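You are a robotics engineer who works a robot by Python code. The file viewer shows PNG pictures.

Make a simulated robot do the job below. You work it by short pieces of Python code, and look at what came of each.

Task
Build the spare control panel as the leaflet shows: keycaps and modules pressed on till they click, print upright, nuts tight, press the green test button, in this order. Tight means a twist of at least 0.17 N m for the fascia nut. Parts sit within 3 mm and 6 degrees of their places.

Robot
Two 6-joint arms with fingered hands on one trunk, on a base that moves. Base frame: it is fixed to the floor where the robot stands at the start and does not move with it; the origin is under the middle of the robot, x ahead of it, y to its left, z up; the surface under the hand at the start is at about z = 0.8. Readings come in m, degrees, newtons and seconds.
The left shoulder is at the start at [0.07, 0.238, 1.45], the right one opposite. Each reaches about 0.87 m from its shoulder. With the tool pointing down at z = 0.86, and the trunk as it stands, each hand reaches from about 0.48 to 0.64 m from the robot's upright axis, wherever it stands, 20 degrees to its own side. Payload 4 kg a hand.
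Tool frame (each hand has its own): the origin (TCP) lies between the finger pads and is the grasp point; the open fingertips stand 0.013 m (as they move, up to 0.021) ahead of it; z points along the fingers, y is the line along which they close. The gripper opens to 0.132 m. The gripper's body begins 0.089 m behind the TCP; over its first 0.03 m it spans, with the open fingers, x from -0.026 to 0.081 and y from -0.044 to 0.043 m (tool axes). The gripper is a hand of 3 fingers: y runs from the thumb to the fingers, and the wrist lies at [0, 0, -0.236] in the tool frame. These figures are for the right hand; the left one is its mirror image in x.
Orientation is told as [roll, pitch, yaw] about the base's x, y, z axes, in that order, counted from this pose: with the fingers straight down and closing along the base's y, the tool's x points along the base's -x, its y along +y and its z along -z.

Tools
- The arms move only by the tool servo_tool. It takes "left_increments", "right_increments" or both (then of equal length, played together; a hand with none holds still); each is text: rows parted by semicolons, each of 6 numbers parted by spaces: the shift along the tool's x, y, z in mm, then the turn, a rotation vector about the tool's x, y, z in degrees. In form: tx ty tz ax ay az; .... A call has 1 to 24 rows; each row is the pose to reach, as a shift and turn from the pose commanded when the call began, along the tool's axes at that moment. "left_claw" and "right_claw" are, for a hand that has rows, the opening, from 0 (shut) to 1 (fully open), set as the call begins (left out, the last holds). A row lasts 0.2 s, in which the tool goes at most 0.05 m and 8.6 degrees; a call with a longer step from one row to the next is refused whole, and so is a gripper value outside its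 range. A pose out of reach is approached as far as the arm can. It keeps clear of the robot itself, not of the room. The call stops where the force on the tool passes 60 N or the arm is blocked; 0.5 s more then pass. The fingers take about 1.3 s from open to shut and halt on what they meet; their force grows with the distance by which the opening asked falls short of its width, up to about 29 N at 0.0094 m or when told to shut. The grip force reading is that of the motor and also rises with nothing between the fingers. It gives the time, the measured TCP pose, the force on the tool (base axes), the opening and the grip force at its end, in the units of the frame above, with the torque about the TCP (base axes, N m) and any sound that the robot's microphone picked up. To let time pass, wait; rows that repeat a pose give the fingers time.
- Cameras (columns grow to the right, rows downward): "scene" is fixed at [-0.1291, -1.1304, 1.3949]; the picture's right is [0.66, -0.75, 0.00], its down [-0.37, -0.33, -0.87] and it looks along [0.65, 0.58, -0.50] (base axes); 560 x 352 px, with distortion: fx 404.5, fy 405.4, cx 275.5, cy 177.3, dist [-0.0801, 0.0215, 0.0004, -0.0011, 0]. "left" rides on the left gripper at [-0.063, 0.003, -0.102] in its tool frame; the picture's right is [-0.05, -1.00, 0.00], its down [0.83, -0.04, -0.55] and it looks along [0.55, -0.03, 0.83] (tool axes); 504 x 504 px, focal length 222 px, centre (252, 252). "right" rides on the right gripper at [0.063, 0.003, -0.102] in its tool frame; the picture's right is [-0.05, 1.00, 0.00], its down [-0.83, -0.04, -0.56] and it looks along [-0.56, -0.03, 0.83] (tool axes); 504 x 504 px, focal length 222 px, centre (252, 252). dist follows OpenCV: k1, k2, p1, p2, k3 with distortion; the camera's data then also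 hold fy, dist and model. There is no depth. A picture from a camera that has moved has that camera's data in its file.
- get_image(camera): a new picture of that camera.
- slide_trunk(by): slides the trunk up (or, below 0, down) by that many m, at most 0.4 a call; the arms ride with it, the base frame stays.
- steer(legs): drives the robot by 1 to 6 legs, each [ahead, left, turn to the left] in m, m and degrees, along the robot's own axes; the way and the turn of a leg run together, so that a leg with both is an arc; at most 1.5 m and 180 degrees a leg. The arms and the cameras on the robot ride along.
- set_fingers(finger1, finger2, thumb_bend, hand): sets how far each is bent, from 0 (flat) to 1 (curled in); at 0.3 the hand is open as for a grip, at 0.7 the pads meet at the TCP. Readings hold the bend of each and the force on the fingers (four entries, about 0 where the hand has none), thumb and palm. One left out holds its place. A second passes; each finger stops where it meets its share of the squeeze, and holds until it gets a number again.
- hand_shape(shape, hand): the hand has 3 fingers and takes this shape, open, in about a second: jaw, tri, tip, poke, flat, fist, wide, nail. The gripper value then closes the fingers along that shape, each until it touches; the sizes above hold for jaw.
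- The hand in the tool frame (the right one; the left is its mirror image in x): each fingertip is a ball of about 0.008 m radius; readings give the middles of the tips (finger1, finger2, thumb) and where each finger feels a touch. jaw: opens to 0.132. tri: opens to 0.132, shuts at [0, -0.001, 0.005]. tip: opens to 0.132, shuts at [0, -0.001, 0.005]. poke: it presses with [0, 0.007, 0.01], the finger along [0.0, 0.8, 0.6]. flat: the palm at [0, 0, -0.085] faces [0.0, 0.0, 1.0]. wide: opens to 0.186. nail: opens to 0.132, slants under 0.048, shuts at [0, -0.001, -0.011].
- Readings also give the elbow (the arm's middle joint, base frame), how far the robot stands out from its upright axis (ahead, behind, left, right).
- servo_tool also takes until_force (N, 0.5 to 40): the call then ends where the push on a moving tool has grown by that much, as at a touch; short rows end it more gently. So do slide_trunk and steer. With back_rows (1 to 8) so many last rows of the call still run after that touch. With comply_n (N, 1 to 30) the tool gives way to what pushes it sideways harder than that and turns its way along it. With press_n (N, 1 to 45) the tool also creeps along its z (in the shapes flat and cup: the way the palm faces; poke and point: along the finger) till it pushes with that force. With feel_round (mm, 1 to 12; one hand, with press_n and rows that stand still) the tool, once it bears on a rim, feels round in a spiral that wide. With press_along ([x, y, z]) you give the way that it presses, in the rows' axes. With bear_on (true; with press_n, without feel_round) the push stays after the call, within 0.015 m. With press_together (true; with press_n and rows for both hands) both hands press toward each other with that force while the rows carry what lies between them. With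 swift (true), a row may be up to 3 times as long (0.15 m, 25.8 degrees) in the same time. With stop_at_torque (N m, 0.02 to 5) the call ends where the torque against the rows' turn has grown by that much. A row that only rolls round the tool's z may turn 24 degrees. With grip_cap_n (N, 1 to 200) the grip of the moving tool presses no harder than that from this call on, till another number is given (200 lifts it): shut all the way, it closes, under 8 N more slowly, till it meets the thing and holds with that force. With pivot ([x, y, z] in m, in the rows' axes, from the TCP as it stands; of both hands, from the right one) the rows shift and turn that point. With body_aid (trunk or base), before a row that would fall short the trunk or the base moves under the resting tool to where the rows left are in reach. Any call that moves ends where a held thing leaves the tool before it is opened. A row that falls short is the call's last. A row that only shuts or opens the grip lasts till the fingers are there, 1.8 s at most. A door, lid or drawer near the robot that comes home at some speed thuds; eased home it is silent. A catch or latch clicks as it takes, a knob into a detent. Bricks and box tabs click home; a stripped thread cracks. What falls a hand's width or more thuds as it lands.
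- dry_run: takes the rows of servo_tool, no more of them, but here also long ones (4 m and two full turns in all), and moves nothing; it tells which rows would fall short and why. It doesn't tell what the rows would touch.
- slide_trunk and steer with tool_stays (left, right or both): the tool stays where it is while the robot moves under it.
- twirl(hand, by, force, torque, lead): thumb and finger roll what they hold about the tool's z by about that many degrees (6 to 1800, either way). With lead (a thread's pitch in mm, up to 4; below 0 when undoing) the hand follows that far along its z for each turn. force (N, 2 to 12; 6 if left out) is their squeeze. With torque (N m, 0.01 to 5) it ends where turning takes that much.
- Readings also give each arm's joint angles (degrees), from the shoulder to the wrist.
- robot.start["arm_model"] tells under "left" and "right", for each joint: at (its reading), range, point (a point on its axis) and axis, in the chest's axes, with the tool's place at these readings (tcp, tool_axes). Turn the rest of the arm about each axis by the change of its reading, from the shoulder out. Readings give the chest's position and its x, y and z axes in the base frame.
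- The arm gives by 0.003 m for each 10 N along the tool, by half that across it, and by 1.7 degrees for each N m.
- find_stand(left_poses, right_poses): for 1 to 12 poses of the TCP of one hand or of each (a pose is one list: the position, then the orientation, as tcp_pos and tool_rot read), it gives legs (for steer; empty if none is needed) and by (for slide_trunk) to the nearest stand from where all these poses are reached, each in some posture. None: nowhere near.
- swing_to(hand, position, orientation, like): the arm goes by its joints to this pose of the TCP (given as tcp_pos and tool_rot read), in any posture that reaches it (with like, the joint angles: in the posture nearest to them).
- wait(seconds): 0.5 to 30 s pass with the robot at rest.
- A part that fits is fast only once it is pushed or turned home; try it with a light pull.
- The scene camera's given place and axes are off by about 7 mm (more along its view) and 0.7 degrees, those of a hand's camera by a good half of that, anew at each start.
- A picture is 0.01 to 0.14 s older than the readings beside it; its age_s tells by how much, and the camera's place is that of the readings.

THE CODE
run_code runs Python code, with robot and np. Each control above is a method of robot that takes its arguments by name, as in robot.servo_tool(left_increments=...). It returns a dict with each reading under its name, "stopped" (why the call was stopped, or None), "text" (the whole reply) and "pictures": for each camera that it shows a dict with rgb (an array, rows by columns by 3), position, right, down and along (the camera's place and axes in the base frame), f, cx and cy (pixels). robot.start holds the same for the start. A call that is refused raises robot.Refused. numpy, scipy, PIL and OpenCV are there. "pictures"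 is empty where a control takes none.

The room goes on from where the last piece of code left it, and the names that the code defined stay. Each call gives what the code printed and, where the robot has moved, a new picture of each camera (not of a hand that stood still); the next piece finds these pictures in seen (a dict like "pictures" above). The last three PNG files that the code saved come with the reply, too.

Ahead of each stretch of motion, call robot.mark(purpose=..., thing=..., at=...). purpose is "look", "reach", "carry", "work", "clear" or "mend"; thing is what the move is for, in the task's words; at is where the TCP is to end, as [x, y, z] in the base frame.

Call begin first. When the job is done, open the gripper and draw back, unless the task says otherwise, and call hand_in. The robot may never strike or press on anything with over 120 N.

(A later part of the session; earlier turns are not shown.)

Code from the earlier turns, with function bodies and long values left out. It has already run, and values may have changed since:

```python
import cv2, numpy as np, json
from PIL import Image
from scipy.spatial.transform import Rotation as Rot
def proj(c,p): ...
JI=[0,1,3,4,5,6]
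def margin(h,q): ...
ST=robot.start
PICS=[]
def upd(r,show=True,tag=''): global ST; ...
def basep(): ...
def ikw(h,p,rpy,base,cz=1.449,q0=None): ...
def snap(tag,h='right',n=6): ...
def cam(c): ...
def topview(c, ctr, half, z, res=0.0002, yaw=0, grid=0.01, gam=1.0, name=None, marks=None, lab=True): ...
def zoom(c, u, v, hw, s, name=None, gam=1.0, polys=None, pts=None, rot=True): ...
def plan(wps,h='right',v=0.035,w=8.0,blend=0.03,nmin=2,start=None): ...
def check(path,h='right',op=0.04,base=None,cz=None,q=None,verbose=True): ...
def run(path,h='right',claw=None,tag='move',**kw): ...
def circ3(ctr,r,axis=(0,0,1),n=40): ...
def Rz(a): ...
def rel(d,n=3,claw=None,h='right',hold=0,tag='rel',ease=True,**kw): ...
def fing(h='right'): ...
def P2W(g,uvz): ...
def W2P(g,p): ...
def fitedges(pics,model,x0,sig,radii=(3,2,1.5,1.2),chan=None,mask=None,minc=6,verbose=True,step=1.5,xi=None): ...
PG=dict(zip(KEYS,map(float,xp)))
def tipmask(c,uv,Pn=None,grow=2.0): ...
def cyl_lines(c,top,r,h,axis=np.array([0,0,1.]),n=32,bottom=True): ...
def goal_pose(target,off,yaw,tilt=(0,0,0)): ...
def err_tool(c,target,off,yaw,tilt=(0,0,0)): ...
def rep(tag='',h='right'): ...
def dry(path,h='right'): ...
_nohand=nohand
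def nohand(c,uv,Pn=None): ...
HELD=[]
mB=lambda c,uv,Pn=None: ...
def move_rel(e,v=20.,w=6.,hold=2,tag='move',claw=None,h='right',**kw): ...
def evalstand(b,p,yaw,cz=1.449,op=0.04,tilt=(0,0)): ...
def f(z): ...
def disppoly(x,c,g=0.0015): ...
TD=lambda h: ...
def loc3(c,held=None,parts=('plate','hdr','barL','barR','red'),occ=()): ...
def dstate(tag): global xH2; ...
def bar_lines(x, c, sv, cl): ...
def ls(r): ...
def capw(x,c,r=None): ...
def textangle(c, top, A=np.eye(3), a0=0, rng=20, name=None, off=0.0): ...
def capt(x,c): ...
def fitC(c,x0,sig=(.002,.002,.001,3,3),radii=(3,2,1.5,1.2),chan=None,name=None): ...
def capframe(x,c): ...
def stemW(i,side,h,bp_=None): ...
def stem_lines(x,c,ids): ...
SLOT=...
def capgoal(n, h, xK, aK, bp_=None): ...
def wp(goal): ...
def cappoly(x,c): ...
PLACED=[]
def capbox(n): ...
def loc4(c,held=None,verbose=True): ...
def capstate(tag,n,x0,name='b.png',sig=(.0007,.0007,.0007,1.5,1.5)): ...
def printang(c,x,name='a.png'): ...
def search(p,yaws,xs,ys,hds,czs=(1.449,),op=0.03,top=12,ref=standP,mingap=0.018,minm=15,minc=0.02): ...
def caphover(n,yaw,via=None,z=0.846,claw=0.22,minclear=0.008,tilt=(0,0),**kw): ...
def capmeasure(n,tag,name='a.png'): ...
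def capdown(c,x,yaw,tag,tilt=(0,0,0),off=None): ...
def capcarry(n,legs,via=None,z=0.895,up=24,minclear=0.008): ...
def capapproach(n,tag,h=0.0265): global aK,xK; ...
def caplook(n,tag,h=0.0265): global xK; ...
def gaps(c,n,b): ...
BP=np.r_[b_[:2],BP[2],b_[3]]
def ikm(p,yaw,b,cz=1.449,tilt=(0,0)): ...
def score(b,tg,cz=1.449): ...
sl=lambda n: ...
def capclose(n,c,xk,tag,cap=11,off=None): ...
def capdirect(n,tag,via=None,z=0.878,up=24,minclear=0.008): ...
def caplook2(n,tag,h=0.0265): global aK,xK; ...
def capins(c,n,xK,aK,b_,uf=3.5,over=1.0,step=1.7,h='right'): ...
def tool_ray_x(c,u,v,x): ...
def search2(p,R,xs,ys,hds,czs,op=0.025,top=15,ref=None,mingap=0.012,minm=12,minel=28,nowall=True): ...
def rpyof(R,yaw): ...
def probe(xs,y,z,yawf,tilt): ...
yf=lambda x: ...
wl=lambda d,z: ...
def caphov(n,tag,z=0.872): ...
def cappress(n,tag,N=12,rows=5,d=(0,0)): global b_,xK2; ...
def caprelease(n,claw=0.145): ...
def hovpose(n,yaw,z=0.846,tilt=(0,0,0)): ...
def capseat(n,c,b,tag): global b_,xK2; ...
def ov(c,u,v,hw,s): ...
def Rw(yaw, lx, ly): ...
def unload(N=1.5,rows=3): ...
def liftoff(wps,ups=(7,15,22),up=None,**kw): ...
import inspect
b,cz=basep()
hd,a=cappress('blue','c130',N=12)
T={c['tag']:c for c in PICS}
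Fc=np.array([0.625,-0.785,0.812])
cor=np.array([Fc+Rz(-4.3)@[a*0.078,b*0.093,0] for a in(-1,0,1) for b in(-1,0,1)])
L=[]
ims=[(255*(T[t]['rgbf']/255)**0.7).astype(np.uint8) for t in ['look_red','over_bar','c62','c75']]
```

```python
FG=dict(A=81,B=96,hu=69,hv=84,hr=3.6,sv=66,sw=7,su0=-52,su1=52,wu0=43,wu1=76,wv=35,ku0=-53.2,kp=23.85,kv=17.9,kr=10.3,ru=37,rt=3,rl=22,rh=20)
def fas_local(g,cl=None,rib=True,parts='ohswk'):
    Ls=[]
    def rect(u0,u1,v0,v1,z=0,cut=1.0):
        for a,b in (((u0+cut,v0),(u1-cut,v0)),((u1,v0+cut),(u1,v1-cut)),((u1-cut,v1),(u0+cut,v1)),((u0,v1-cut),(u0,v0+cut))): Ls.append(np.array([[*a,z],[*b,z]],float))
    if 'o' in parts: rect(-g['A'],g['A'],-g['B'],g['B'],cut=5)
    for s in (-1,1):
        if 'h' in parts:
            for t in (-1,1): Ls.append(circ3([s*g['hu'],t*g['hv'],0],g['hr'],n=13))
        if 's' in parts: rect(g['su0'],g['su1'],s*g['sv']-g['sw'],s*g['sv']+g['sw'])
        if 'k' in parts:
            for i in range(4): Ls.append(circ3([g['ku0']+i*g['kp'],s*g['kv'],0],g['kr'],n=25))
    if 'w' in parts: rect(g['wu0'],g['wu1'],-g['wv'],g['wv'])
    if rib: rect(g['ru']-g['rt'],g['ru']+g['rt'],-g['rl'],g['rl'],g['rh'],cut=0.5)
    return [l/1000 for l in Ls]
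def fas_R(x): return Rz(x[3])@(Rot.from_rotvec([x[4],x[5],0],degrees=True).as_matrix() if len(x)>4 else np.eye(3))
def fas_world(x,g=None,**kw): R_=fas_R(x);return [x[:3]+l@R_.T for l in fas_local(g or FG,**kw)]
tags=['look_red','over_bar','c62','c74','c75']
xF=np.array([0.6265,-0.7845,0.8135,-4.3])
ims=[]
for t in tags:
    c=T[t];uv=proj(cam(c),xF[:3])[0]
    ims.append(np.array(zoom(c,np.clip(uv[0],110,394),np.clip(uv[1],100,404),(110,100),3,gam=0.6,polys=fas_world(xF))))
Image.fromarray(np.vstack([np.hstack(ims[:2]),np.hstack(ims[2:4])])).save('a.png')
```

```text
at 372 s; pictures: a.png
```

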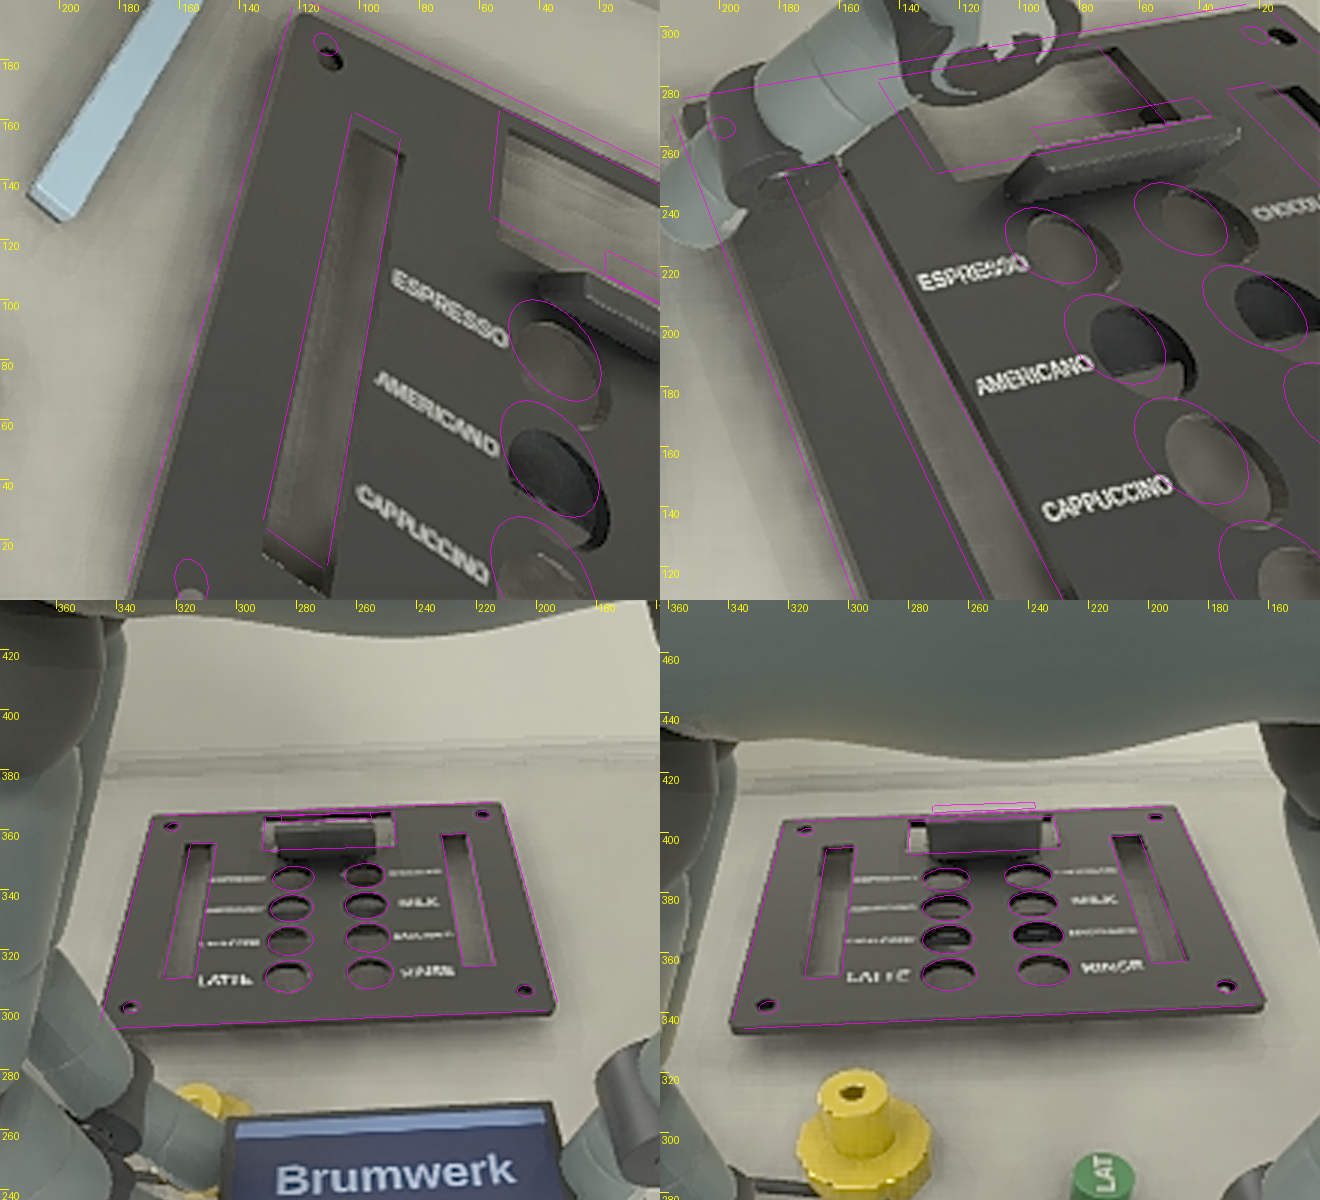

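```python
keys=list(FG.keys())
tags=['look_red','over_bar','c62','c74','c75','c76','c63','after_bar1','over_red']
pics=[T[t] for t in tags]
# first: rough pose per picture with fixed geometry
per={}
for t in tags:
    x0=np.array([0.6225,-0.7848,0.8152,-4.3])
    per[t]=fitedges([T[t]],lambda x,c:fas_world(x,rib=False),x0,[.003,.003,.001,0.5],radii=(4,3,2,1.5,1.2),mask=mB,minc=4)
def model(x,c):
    g=dict(zip(keys,x[4:4+len(keys)]));i=tags.index(c['tag']);d=x[4+len(keys)+3*i:][:3]
    return fas_world(np.r_[x[:3]+d,x[3]],g,rib=False)
xm=np.mean([per[t] for t in tags],0)
x0=np.r_[xm,[FG[k] for k in keys],np.zeros(3*len(tags))];xi=np.r_[xm,[FG[k] for k in keys],np.concatenate([per[t][:3]-xm[:3] for t in tags])]
sig=np.r_[.005,.005,.003,0.5,[0.3 if k in('ku0','kp','kv','sv') else 1.5 for k in keys],np.full(3*len(tags),0.0012)]
x=fitedges(pics,model,x0,sig,radii=(2,1.5,1.2,1.2),mask=mB,minc=4,xi=xi,verbose=False)
print(x[:4],dict(zip(keys,x[4:].round(2))));print((x[4+len(keys):].reshape(-1,3)*1000).round(1))
xJ=x
ims=[]
for t in tags[:4]:
    c=T[t];uv=proj(cam(c),xF[:3])[0]
    ims.append(np.array(zoom(c,np.clip(uv[0],110,394),np.clip(uv[1],100,404),(110,100),3,gam=0.6,polys=model(x,c))))
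Image.fromarray(np.vstack([np.hstack(ims[:2]),np.hstack(ims[2:4])])).save('a.png')
```

```text
fit [ 0.6208 -0.7849  0.8143 -5.2504] sd [0.0001 0.0001 0.0001 0.0378] n 342 med 0.42 inl 0.66
fit [ 0.6225 -0.7843  0.8173 -4.8971] sd [0.     0.0001 0.0001 0.0273] n 367 med 0.4 inl 0.67
fit [ 0.6251 -0.7831  0.815  -4.2555] sd [0.0001 0.     0.0001 0.0489] n 620 med 0.2 inl 0.84
fit [ 0.6251 -0.7837  0.8152 -4.4941] sd [0.0001 0.     0.0001 0.0469] n 633 med 0.26 inl 0.82
fit [ 0.6246 -0.7831  0.8153 -4.1416] sd [0.0001 0.0001 0.0001 0.0494] n 497 med 0.26 inl 0.79
fit [ 0.6237 -0.7826  0.8161 -4.1475] sd [0.0001 0.0001 0.0001 0.0478] n 468 med 0.31 inl 0.82
fit [ 0.6244 -0.7829  0.8163 -4.3312] sd [0.0002 0.0001 0.0001 0.0534] n 554 med 0.27 inl 0.86
fit [ 0.6247 -0.7839  0.8158 -4.144 ] sd [0.0002 0.0001 0.0001 0.0617] n 550 med 0.27 inl 0.83
fit [ 0.6216 -0.7873  0.8154 -4.2006] sd [0.0001 0.0002 0.0001 0.0556] n 268 med 0.23 inl 0.82
[ 0.6215 -0.7831  0.8176 -4.3644] {'A': np.float64(79.77), 'B': np.float64(94.72), 'hu': np.float64(67.88), 'hv': np.float64(82.9), 'hr': np.float64(3.39), 'sv': np.float64(65.84), 'sw': np.float64(7.26), 'su0': np.float64(-50.89), 'su1': np.float64(51.01), 'wu0': np.float64(38.76), 'wu1': np.float64(79.81), 'wv': np.float64(34.36), 'ku0': np.float64(-53.84), 'kp': np.float64(23.91), 'kv': np.float64(17.99), 'kr': np.float64(10.14), 'ru': np.float64(37.0), 'rt': np.float64(3.0), 'rl': np.float64(22.0), 'rh': np.float64(20.0)}
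[[-0.4 -0.2 -0. ]
 [ 1.1 -0.5  1.1]
 [ 0.1  0.  -0. ]
 [ 0.1 -0.2 -0.5]
 [ 0.3 -0.  -0.5]
 [-0.8  0.5  0.2]
 [-0.2  0.1  0.3]
 [-0.3  0.2 -0. ]
 [ 0.1  0.1 -0.2]]
at 372 s; pictures: a.png
```

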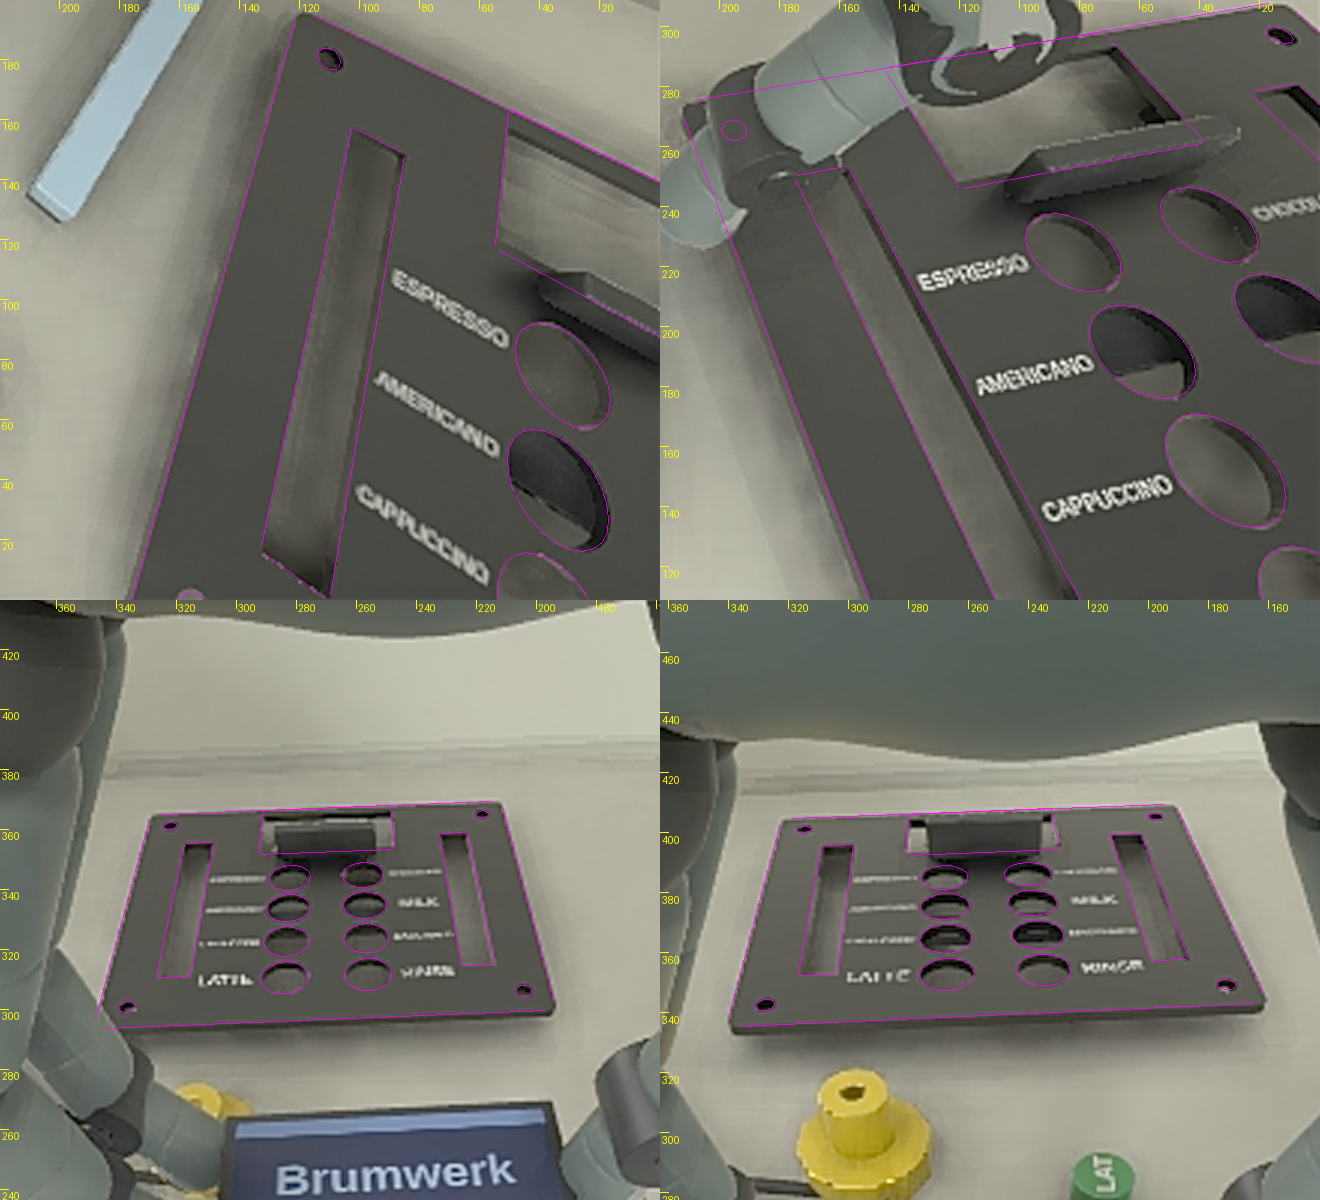

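```python
FG.update(A=79.9,B=94.9,hu=68,hv=83,hr=3.4,sv=66,sw=7.25,su0=-51,su1=51,wu0=40.5,wu1=75.5,wv=34.4,ku0=-54,kp=24,kv=18,kr=10.15,ru=35,rt=3,rl=22,rh=14)
xF=np.array([0.6218,-0.7831,0.8174,-4.36])
def ribbox(x,g):
    R_=fas_R(x);P=lambda u,v,h:x[:3]+R_@np.array([u,v,h])/1000
    u0,u1,l,h=g['ru']-g['rt'],g['ru']+g['rt'],g['rl'],g['rh'];Ls=[]
    for z in (0,h): Ls.append(np.array([P(u0,-l,z),P(u1,-l,z),P(u1,l,z),P(u0,l,z),P(u0,-l,z)]))
    for u in (u0,u1):
        for v in (-l,l): Ls.append(np.array([P(u,v,0),P(u,v,h)]))
    return Ls
ims=[]
for t in ['look_red','over_bar','c62','c75']:
    c=T[t];per[t]=fitedges([c],lambda x,cc:fas_world(x,rib=False,parts='ohsk'),xF,[.002,.002,.002,0.3],radii=(2,1.5,1.2),mask=mB,minc=4)
    uv=proj(cam(c),xF[:3]+Rz(xF[3])@[0.045,0,0.004])[0];w=(66,44) if t=='over_bar' else (55,36.7) if t=='look_red' else (33,22)
    ims.append(np.array(zoom(c,max(uv[0],w[0]),uv[1],w,330/w[0],gam=0.5,polys=ribbox(per[t],FG)+fas_world(per[t],rib=False,parts='w')))[:438])
Image.fromarray(np.vstack([np.hstack(ims[:2]),np.hstack(ims[2:4])])).save('a.png')
```

```text
fit [ 0.6212 -0.7836  0.8172 -4.4256] sd [0.0001 0.0001 0.0001 0.0378] n 271 med 0.14 inl 0.95
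fit [ 0.6223 -0.7836  0.8186 -4.5672] sd [0.     0.0001 0.0001 0.0308] n 329 med 0.23 inl 0.8
fit [ 0.6221 -0.783   0.8172 -4.2809] sd [0.0001 0.     0.0001 0.0484] n 559 med 0.13 inl 0.9
fit [ 0.6221 -0.783   0.8169 -4.1993] sd [0.0001 0.0001 0.0001 0.048 ] n 437 med 0.11 inl 0.95
at 372 s; pictures: a.png
```

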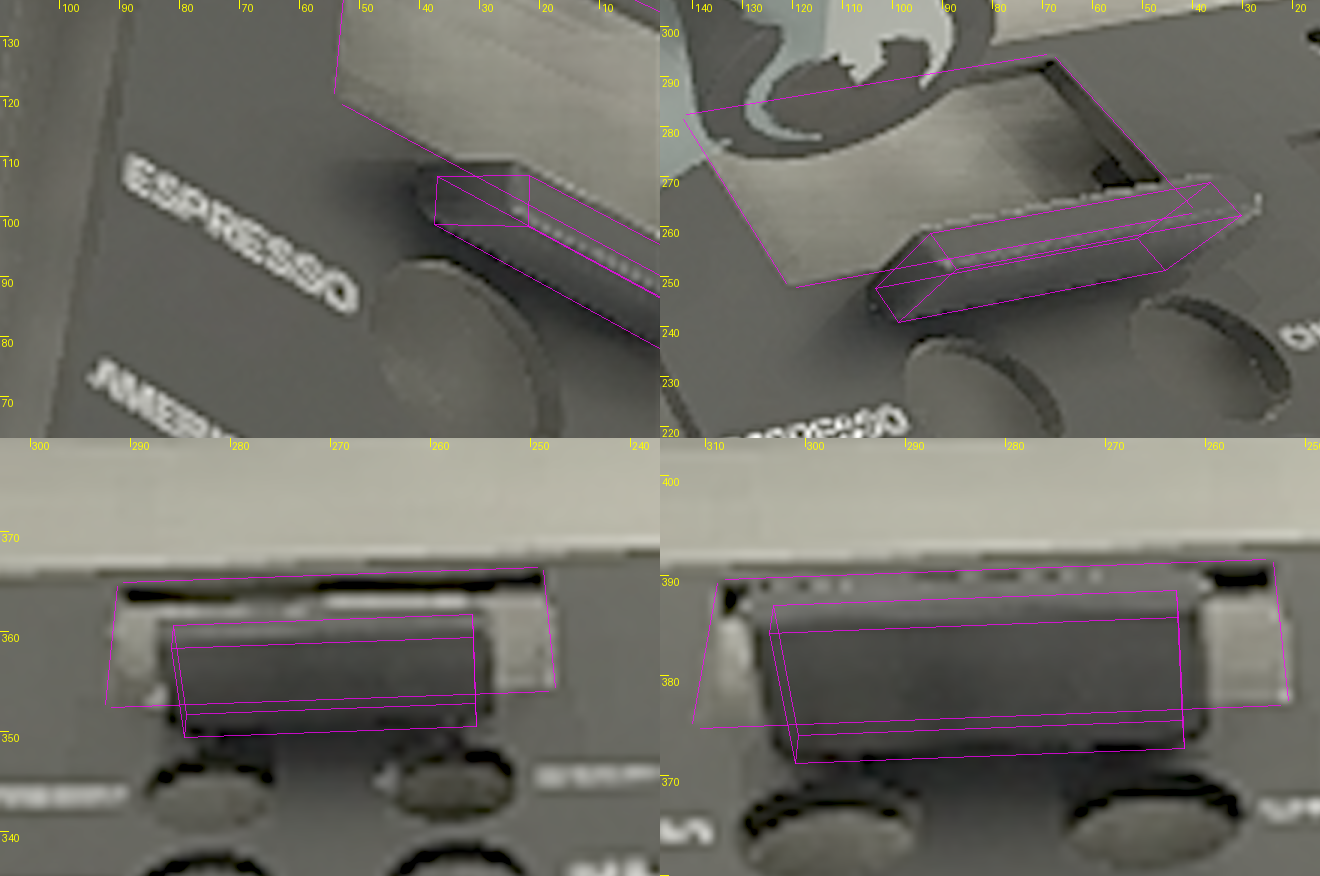

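```python
FG.update(ru=36,rt=4,rl=25,rh=15,wu0=40.8,wu1=75.2)
ims=[]
for t in ['look_red','over_bar','c62','c75']:
    c=T[t]
    uv=proj(cam(c),xF[:3]+Rz(xF[3])@[0.045,0,0.004])[0];w=(66,44) if t=='over_bar' else (55,36.7) if t=='look_red' else (33,22)
    ims.append(np.array(zoom(c,max(uv[0],w[0]),uv[1],w,330/w[0],gam=0.5,polys=ribbox(per[t],FG)+fas_world(per[t],rib=False,parts='w')))[:438])
Image.fromarray(np.vstack([np.hstack(ims[:2]),np.hstack(ims[2:4])])).save('a.png')
# closest views of each stud
best={}
for su in (1,-1):
    for sv in (1,-1):
        P=P2W(PG,[su*0.068,sv*0.083,0.025])[0];L=[]
        for c in PICS:
            if c['h']!='right' or 'dp' not in c: continue
            cm=cam(c);z=(P-cm['position'])@cm['along']
            if z<0.03:continue
            uv=proj(cm,np.array([P,P+[0,0,0.01],P-[0,0,0.02]]))
            if (uv>15).all() and (uv<489).all() and np.array(_nohand(c,uv)).all() and c['tag'].startswith('c') and np.linalg.norm(c['p'][:2]-[PG['cx'],PG['cy']])<0.12: L.append((round(float(z),3),c['tag']))
        best[su,sv]=sorted(L);print(su,sv,best[su,sv][:14])
rows=[]
for k in best:
    ims=[];L=best[k];idx=[0,len(L)//4,len(L)//2,3*len(L)//4]
    for i in idx:
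        c=T[L[i][1]];P=P2W(PG,[k[0]*0.068,k[1]*0.083,0.022])[0];uv=proj(cam(c),P)[0];hw=0.022*222/L[i][0]
        pl=[circ3(P2W(PG,[k[0]*0.068,k[1]*0.083,h])[0],r_) for h,r_ in ((0.02,0.007),(0.034,0.003))]
        ims.append(np.array(zoom(c,uv[0],uv[1],hw,150/hw+1e-6,gam=0.7,polys=pl))[:300,:300])
    rows.append(np.hstack(ims))
Image.fromarray(np.vstack(rows)).save('b.png')
```

```text
1 1 [(0.092, 'c48'), (0.131, 'c130'), (0.133, 'c129'), (0.137, 'c81'), (0.144, 'c128'), (0.148, 'c47')]
1 -1 [(0.084, 'c53'), (0.087, 'c48'), (0.088, 'c57'), (0.093, 'c56'), (0.1, 'c123'), (0.102, 'c122'), (0.111, 'c121'), (0.139, 'c86a'), (0.144, 'c47'), (0.146, 'c74'), (0.166, 'c130'), (0.168, 'c129'), (0.18, 'c128'), (0.182, 'c95')]
-1 1 [(0.084, 'c95'), (0.085, 'c94'), (0.086, 'c93'), (0.089, 'c80'), (0.09, 'c79'), (0.091, 'c115'), (0.093, 'c114'), (0.094, 'c92'), (0.101, 'c78'), (0.105, 'c113'), (0.144, 'c123'), (0.146, 'c122'), (0.154, 'c81'), (0.156, 'c121')]
-1 -1 [(0.098, 'c130'), (0.1, 'c129'), (0.11, 'c128'), (0.115, 'c115'), (0.117, 'c114'), (0.121, 'c92'), (0.127, 'c113'), (0.159, 'c108p'), (0.162, 'c108i'), (0.171, 'c107'), (0.176, 'c123'), (0.178, 'c122'), (0.183, 'c80'), (0.185, 'c79')]
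at 372 s; pictures: a.png, b.png
```

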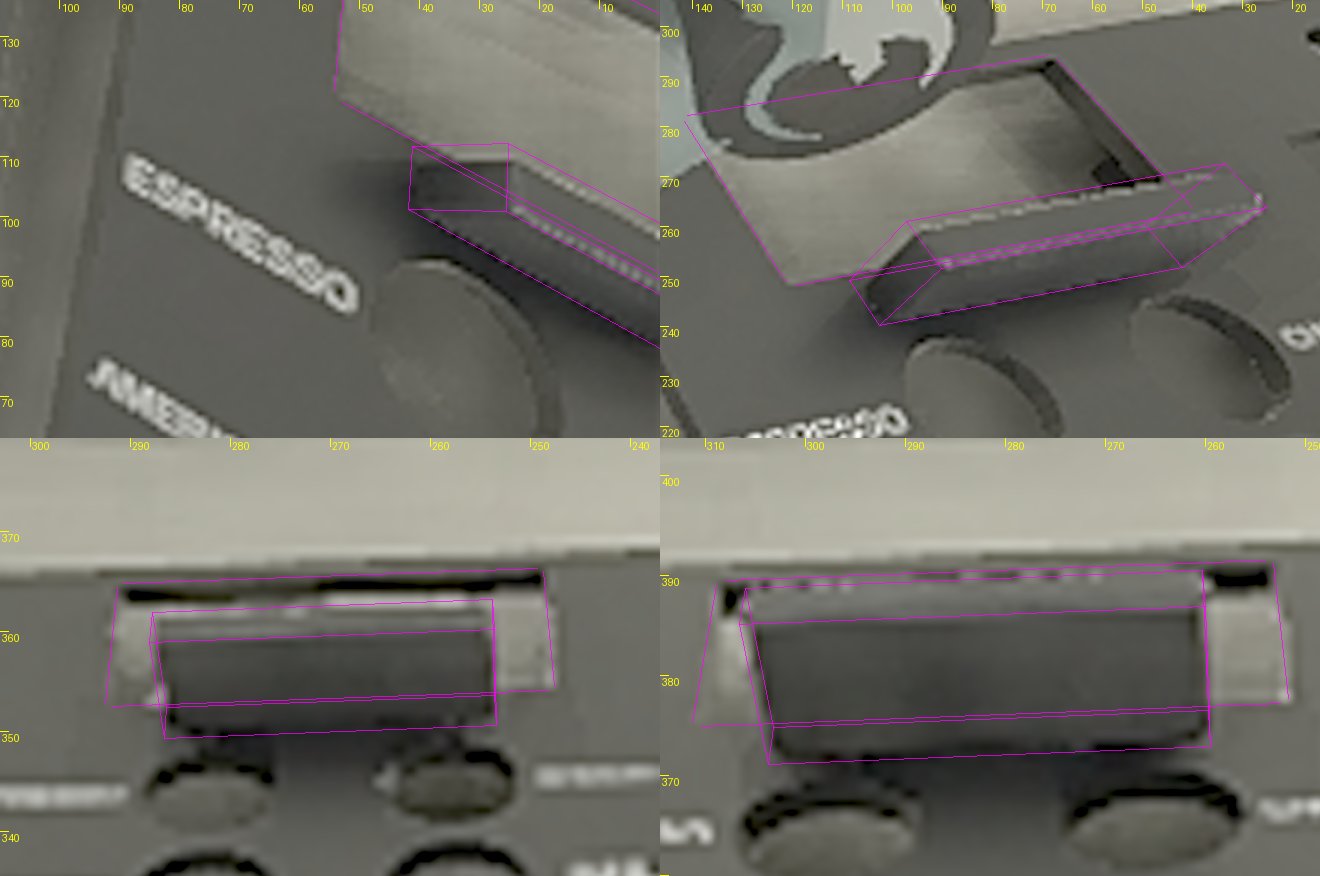

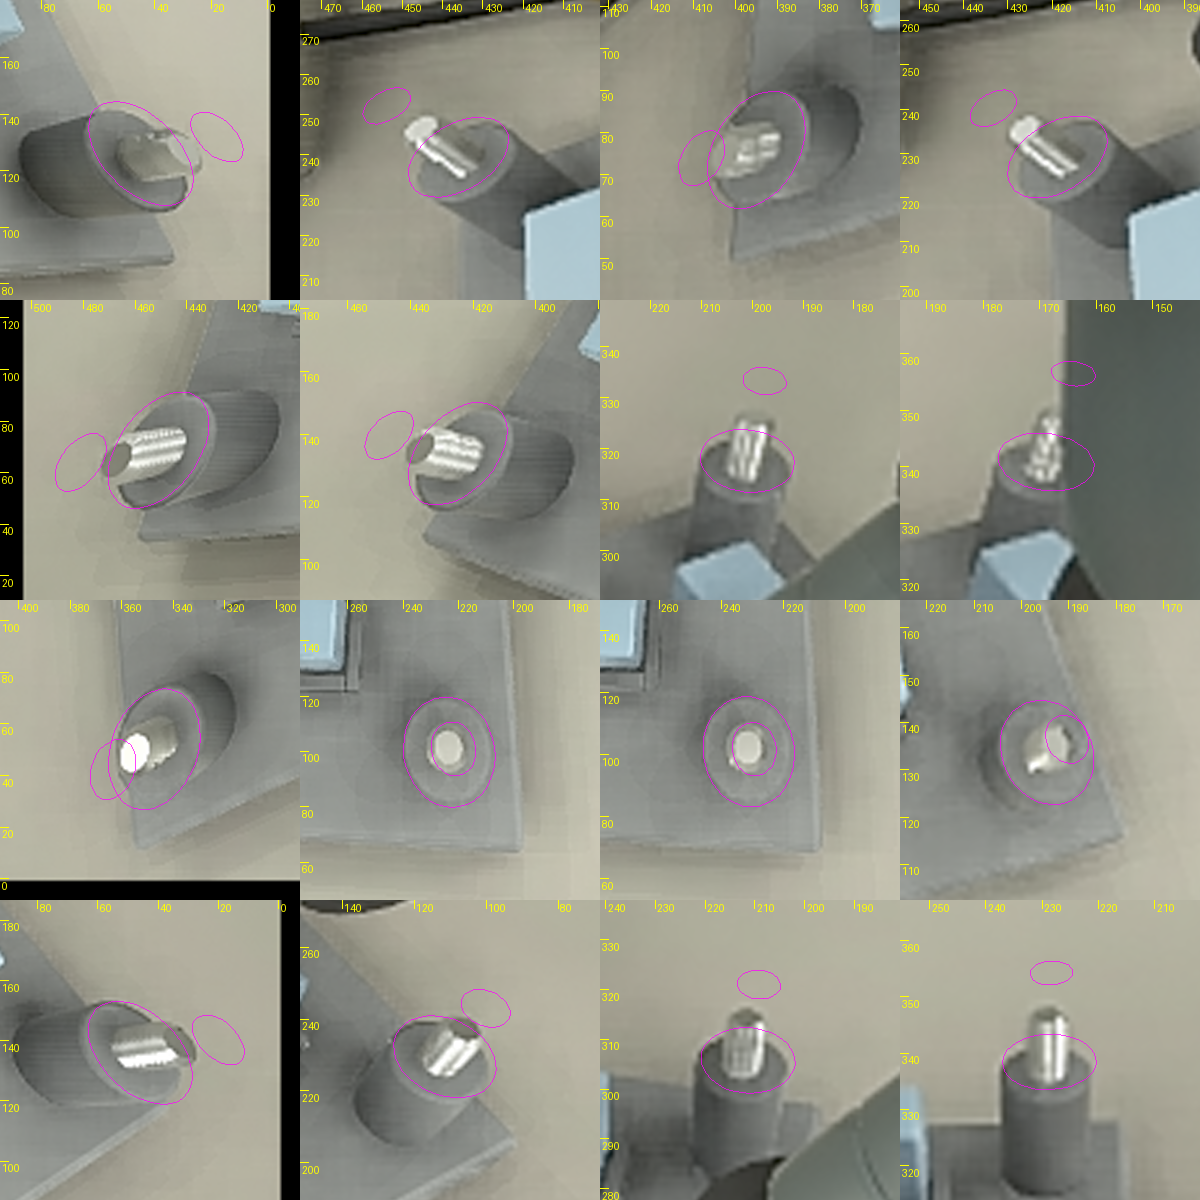

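```python
FG.update(ru=35,rt=3,rl=24.6,rh=14.8)
KS=[(1,1),(1,-1),(-1,1),(-1,-1)]
def postL(c,u,v,h,r_,ht,rt_,tip=True):
    top=P2W(PG,[u/1e3,v/1e3,h/1e3])[0];Ls=cyl_lines(c,top,r_/1e3,h/1e3)
    if len(Ls)>1:
        # side silhouettes only (shortened), top rim
        Ls=[Ls[0]]+[np.array([l[0]+(l[1]-l[0])*0.1,l[0]+(l[1]-l[0])*0.8]) for l in Ls[2:]]
    if tip: Ls.append(circ3(P2W(PG,[u/1e3,v/1e3,ht/1e3])[0],rt_/1e3,n=13))
    return Ls
POST={}
for k in KS:
    pics=[T[t] for z,t in best[k] if z<0.15]
    x=fitedges(pics,lambda x,c:postL(c,*x),[k[0]*68,k[1]*83,19.5,7,28.5,1.8],[1,1,1,0.3,1,0.3],radii=(2,1.5,1.2,1.2),mask=mB,minc=4);POST[k]=x
rows=[]
for k in best:
    ims=[];L=best[k];idx=[0,len(L)//4,len(L)//2,3*len(L)//4]
    for i in idx:
        c=T[L[i][1]];P=P2W(PG,[k[0]*0.068,k[1]*0.083,0.022])[0];uv=proj(cam(c),P)[0];hw=0.016*222/L[i][0]
        ims.append(np.array(zoom(c,uv[0],uv[1],hw,150/hw+1e-6,gam=0.7,polys=postL(c,*POST[k])))[:300,:300])
    rows.append(np.hstack(ims))
Image.fromarray(np.vstack(rows)).save('b.png')
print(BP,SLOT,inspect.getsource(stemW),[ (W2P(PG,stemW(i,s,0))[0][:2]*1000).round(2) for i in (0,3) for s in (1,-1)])
```

```text
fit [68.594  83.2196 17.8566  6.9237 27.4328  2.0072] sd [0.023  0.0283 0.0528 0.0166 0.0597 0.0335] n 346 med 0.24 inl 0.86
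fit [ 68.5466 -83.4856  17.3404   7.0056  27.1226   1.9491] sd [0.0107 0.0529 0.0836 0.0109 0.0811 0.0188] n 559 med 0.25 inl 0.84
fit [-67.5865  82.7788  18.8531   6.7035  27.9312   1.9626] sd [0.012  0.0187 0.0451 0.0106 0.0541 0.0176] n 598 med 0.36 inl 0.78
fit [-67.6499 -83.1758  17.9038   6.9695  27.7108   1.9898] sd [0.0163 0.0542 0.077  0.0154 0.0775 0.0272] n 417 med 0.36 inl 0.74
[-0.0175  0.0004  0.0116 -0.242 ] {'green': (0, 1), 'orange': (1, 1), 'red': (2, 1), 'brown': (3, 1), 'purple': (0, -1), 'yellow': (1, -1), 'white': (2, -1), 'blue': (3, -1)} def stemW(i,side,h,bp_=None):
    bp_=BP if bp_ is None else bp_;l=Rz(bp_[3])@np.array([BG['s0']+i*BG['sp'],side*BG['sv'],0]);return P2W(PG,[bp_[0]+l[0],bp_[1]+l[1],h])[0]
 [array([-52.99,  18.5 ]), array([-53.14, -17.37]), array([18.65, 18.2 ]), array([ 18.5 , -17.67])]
at 372 s; pictures: b.png
```

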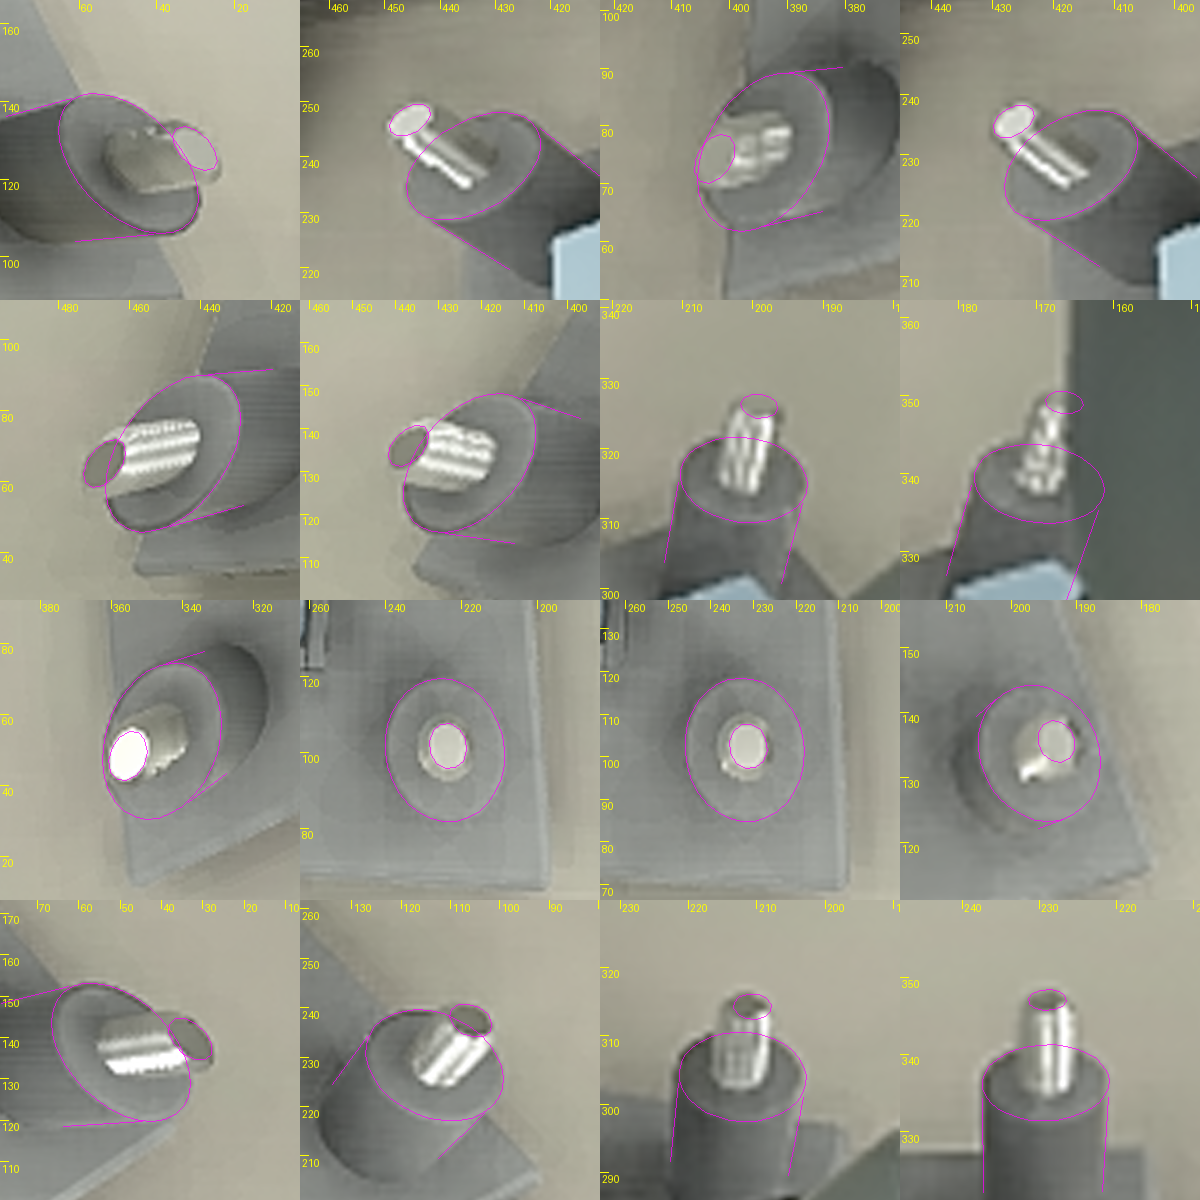

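```python
PC=np.array([0.00048,-0.00015])   # centre of the stud pattern in panel coordinates
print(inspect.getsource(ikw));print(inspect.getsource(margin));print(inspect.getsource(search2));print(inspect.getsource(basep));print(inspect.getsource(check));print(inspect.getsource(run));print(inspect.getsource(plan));print(JI)
pick=xF[:3]+Rz(xF[3])@[0.035,0,0.0152];place=P2W(PG,[0.0355,0,0.037])[0];print(pick,place)
b,cz=basep();print(b,cz)
for cz_ in (1.449,1.42,1.40,1.38,1.36,1.34,1.30):
    print(cz_,[evalstand(b,p_,-94.3,cz_) for p_ in (pick,pick+[0,0,0.06],place)])
```

```text
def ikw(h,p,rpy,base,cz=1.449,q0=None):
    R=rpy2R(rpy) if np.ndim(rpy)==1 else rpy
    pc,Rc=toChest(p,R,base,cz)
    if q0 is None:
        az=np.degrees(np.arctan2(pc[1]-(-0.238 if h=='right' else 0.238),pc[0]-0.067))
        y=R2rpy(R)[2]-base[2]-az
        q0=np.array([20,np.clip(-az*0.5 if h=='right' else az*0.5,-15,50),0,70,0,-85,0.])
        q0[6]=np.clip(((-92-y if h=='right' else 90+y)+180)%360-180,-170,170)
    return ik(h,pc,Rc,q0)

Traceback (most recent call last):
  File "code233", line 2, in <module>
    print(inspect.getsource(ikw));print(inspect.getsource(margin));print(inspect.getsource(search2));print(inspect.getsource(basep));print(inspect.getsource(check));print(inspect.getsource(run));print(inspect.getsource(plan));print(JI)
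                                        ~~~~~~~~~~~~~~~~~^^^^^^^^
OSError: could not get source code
at 372 s; pictures: none, as the robot has not moved
```

```python
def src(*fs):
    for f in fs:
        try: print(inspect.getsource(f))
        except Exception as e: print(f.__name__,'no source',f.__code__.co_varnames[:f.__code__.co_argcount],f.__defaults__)
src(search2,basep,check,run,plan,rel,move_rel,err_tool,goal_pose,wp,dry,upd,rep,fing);print(JI)
pick=xF[:3]+Rz(xF[3])@[0.035,0,0.0152];place=P2W(PG,[0.0355,0,0.037])[0];print(pick,place)
b,cz=basep();print(b,cz)
for cz_ in (1.449,1.42,1.40,1.38,1.36,1.34,1.30):
    print(cz_,[evalstand(b,p_,-94.3,cz_) for p_ in (pick,pick+[0,0,0.06],place)])
```

```text
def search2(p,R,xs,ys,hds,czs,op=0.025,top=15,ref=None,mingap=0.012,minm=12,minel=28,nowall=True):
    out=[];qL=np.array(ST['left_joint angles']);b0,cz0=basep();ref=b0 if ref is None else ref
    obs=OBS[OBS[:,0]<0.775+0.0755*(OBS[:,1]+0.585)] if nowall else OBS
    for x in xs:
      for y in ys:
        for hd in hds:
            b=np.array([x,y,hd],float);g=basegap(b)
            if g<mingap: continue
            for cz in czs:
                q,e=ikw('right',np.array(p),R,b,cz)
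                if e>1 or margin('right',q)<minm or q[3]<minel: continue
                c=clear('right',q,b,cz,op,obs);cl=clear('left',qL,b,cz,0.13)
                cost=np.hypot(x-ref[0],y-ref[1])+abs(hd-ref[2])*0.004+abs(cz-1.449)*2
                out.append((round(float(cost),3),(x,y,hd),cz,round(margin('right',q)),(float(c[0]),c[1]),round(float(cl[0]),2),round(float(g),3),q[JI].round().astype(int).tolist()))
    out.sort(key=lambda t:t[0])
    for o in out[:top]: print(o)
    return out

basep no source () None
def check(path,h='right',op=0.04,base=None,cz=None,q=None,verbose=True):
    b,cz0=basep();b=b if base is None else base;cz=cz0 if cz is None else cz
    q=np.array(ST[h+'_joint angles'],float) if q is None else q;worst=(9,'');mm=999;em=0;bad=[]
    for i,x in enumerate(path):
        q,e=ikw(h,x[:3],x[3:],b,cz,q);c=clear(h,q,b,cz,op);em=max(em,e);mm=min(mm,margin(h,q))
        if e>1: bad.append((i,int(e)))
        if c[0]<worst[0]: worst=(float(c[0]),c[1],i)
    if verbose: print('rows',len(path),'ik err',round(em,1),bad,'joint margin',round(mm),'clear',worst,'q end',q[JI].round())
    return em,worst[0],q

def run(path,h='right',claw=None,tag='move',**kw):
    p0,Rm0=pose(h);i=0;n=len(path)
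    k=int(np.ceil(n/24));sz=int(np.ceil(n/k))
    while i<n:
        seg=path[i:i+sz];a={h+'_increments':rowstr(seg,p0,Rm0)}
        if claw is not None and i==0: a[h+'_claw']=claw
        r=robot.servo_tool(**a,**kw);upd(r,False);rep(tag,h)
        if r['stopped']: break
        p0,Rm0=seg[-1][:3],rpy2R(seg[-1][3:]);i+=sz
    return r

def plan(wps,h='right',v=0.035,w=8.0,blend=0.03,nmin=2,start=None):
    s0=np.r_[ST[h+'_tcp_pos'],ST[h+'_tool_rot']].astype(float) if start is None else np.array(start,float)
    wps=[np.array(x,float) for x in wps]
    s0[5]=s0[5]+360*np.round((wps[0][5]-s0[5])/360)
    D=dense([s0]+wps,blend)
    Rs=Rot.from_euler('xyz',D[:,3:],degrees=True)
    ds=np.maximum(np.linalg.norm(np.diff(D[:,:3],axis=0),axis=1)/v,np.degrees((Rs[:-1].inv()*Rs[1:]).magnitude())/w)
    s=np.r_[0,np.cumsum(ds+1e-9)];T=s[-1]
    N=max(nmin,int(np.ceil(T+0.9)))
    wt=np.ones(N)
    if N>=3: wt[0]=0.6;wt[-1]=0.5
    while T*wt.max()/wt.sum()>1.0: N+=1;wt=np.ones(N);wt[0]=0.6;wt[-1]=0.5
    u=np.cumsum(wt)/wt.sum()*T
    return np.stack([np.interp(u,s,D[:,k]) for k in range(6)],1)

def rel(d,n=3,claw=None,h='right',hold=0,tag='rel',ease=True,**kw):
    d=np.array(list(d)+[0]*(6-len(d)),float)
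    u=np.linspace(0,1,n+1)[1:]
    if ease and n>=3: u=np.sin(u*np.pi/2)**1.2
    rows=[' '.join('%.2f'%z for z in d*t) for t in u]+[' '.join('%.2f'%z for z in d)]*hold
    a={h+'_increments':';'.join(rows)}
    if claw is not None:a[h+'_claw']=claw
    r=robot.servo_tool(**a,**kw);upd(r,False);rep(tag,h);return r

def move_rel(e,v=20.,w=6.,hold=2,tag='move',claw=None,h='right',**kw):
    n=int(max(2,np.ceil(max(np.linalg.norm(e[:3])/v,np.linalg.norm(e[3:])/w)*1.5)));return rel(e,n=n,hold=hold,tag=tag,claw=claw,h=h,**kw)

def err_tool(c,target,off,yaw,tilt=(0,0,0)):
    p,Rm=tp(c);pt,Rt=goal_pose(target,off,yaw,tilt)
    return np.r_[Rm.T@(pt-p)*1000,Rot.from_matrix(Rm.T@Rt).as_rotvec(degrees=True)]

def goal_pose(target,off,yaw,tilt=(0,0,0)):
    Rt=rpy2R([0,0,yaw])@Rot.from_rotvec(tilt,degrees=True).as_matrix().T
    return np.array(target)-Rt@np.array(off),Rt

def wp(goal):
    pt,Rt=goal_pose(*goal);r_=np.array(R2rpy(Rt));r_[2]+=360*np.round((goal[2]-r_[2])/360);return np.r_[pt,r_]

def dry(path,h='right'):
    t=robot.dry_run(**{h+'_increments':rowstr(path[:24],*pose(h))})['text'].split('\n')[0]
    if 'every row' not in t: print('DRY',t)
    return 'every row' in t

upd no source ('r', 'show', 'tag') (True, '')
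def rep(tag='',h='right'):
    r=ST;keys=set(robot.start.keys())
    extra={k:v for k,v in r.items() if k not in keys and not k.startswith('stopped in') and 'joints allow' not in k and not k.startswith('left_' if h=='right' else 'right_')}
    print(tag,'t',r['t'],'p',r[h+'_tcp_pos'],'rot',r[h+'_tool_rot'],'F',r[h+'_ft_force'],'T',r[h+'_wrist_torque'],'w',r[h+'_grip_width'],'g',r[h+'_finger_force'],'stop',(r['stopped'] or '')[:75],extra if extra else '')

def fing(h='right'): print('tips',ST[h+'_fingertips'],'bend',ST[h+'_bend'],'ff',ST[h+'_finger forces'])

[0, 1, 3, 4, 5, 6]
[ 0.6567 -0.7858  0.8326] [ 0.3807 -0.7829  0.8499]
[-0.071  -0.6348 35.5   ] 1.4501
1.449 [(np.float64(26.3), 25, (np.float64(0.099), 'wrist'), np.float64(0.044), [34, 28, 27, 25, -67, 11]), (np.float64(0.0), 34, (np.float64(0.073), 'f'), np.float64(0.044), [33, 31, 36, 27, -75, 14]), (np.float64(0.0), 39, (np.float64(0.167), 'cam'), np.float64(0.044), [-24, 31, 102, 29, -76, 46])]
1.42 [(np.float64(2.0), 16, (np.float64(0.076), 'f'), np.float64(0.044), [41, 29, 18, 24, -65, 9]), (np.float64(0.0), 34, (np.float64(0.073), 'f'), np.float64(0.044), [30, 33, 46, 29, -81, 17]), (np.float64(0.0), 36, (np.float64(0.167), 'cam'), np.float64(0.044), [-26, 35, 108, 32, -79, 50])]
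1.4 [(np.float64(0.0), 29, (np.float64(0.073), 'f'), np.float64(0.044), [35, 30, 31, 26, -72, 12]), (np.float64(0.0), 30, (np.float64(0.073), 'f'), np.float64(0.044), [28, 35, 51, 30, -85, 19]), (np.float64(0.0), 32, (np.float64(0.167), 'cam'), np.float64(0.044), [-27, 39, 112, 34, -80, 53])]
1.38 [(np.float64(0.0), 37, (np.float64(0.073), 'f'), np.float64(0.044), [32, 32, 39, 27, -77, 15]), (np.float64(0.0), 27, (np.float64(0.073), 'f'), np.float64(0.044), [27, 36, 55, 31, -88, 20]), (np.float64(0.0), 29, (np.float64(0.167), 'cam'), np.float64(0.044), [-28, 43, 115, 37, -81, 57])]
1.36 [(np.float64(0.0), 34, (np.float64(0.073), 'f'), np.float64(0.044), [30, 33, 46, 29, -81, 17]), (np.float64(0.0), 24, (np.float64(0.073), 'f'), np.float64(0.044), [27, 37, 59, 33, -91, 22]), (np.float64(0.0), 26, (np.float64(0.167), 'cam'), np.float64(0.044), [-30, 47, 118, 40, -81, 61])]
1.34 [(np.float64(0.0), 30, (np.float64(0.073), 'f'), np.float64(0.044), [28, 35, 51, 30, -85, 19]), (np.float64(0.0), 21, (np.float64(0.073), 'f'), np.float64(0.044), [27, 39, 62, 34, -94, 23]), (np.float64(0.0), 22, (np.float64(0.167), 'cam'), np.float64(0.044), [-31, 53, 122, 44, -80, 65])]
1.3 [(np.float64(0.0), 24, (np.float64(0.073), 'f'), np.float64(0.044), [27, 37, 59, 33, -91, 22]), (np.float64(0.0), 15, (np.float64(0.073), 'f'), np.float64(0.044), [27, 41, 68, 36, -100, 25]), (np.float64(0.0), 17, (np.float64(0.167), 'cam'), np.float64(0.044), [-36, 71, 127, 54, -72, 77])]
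at 372 s; pictures: none, as the robot has not moved
```

```python
robot.mark(purpose='clear',thing='blue keycap',at=[0.361,-0.801,0.87])
unload();HELD[:]=[];PLACED.append('blue')
robot.mark(purpose='reach',thing='fascia',at=[0.657,-0.786,0.833])
Wf=[pick[0]+0.001,pick[1],0.925,0,0,-94.36]
r=liftoff([[0.40,-0.797,0.895,0,0,-38],Wf],ups=(2.2,5.5,11,18,25),claw=0.14,v=0.04,blend=0.03);print(r.get('heard'))
r=robot.slide_trunk(by=-0.06);upd(r,False);rep('trunk','right');print(ST['chest position'],ST['right_joint angles'],ST['left_tcp_pos'])
c131=snap('c131');s131=snap('s131','scene')
```

```text
unload t 372.7 p [0.3608, -0.8007, 0.8432] rot [0.5, 0.6, -25.3] F [-1.9, -0.4, 0.4] T [0.04, 0.02, -0.03] w 0.0077 g 11.2 stop  {'right_mean force': [-2.25, -1.03, 4.99], 'right_touch': [[0.0069, 0.0078, 0.0051], [-0.0076, 0.0082, 0.0052], [-0.0018, -0.0058, 0.0039]]}
rows 15 ik err 0.0 [] joint margin 30 clear (0.072, 'f', 14) q end [ 30.  33.  46.  29. -82.  17.]
lift t 376.2 p [0.6598, -0.7876, 0.9252] rot [0.2, 0.2, -94.2] F [0.8, -0.9, -0.2] T [-0.01, 0.03, 0.04] w 0.0184 g 0.0 stop  
None
trunk t 377.5 p [0.6611, -0.7886, 0.8642] rot [0.1, 0.2, -94.3] F [-1.0, 0.0, 0.1] T [-0.04, -0.04, -0.01] w 0.0184 g 0.1 stop  
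[-0.0672, -0.6344, 1.3897] [28.2, 34.2, 0.0, 48.3, 30.2, -82.1, 17.7] [0.1915, -0.1901, 0.9263]
at 378 s; pictures: scene, right, left
```

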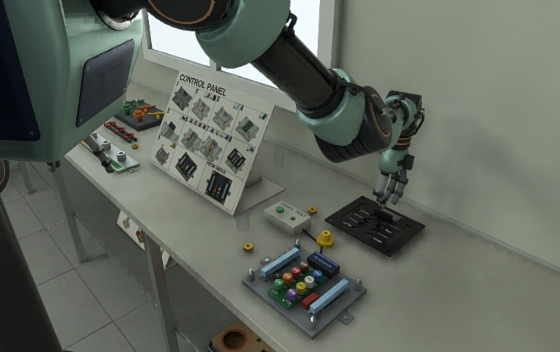

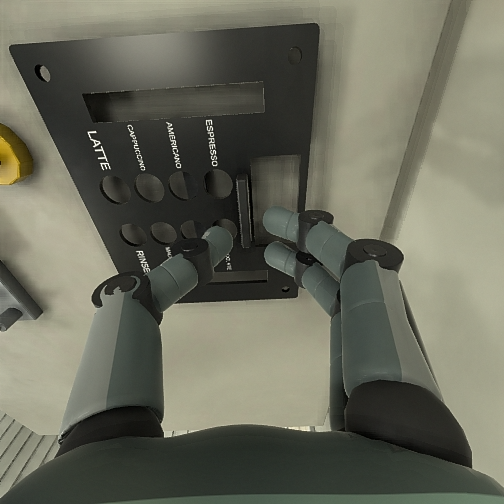

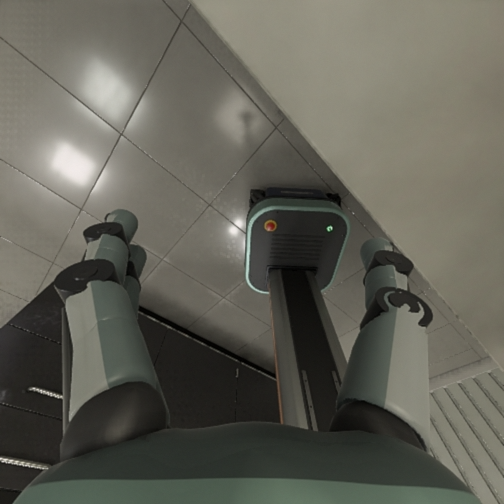

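```python
mF=lambda c,uv,Pn=None:np.array(_nohand(c,uv))&tipmask(c,uv,Pn,2.0)
x=fitedges([c131],lambda x,c:fas_world(x,rib=True),np.r_[xF,0,0],[.003,.003,.002,0.5,0.5,0.5],radii=(5,4,3,2,1.5,1.2),mask=mF,minc=4)
x131=x
zoom(c131,190,165,(190,150),3.4,name='a.png',gam=0.6,polys=fas_world(x),rot=False)
fing()
```

```text
fit [ 0.6232 -0.7838  0.8166 -4.317   0.1845  0.2361] sd [0.     0.     0.     0.0185 0.0345 0.0413] n 783 med 0.3 inl 0.84
tips [[0.0119, 0.0171, 0.0049], [-0.0117, 0.0168, 0.0049], [0.0001, -0.0185, 0.0043]] bend [0.65, 0.65, 0.64] ff [0.0, 0.1, 0.0, 0.0, 0.0, 0.1]
at 378 s; pictures: a.png
```

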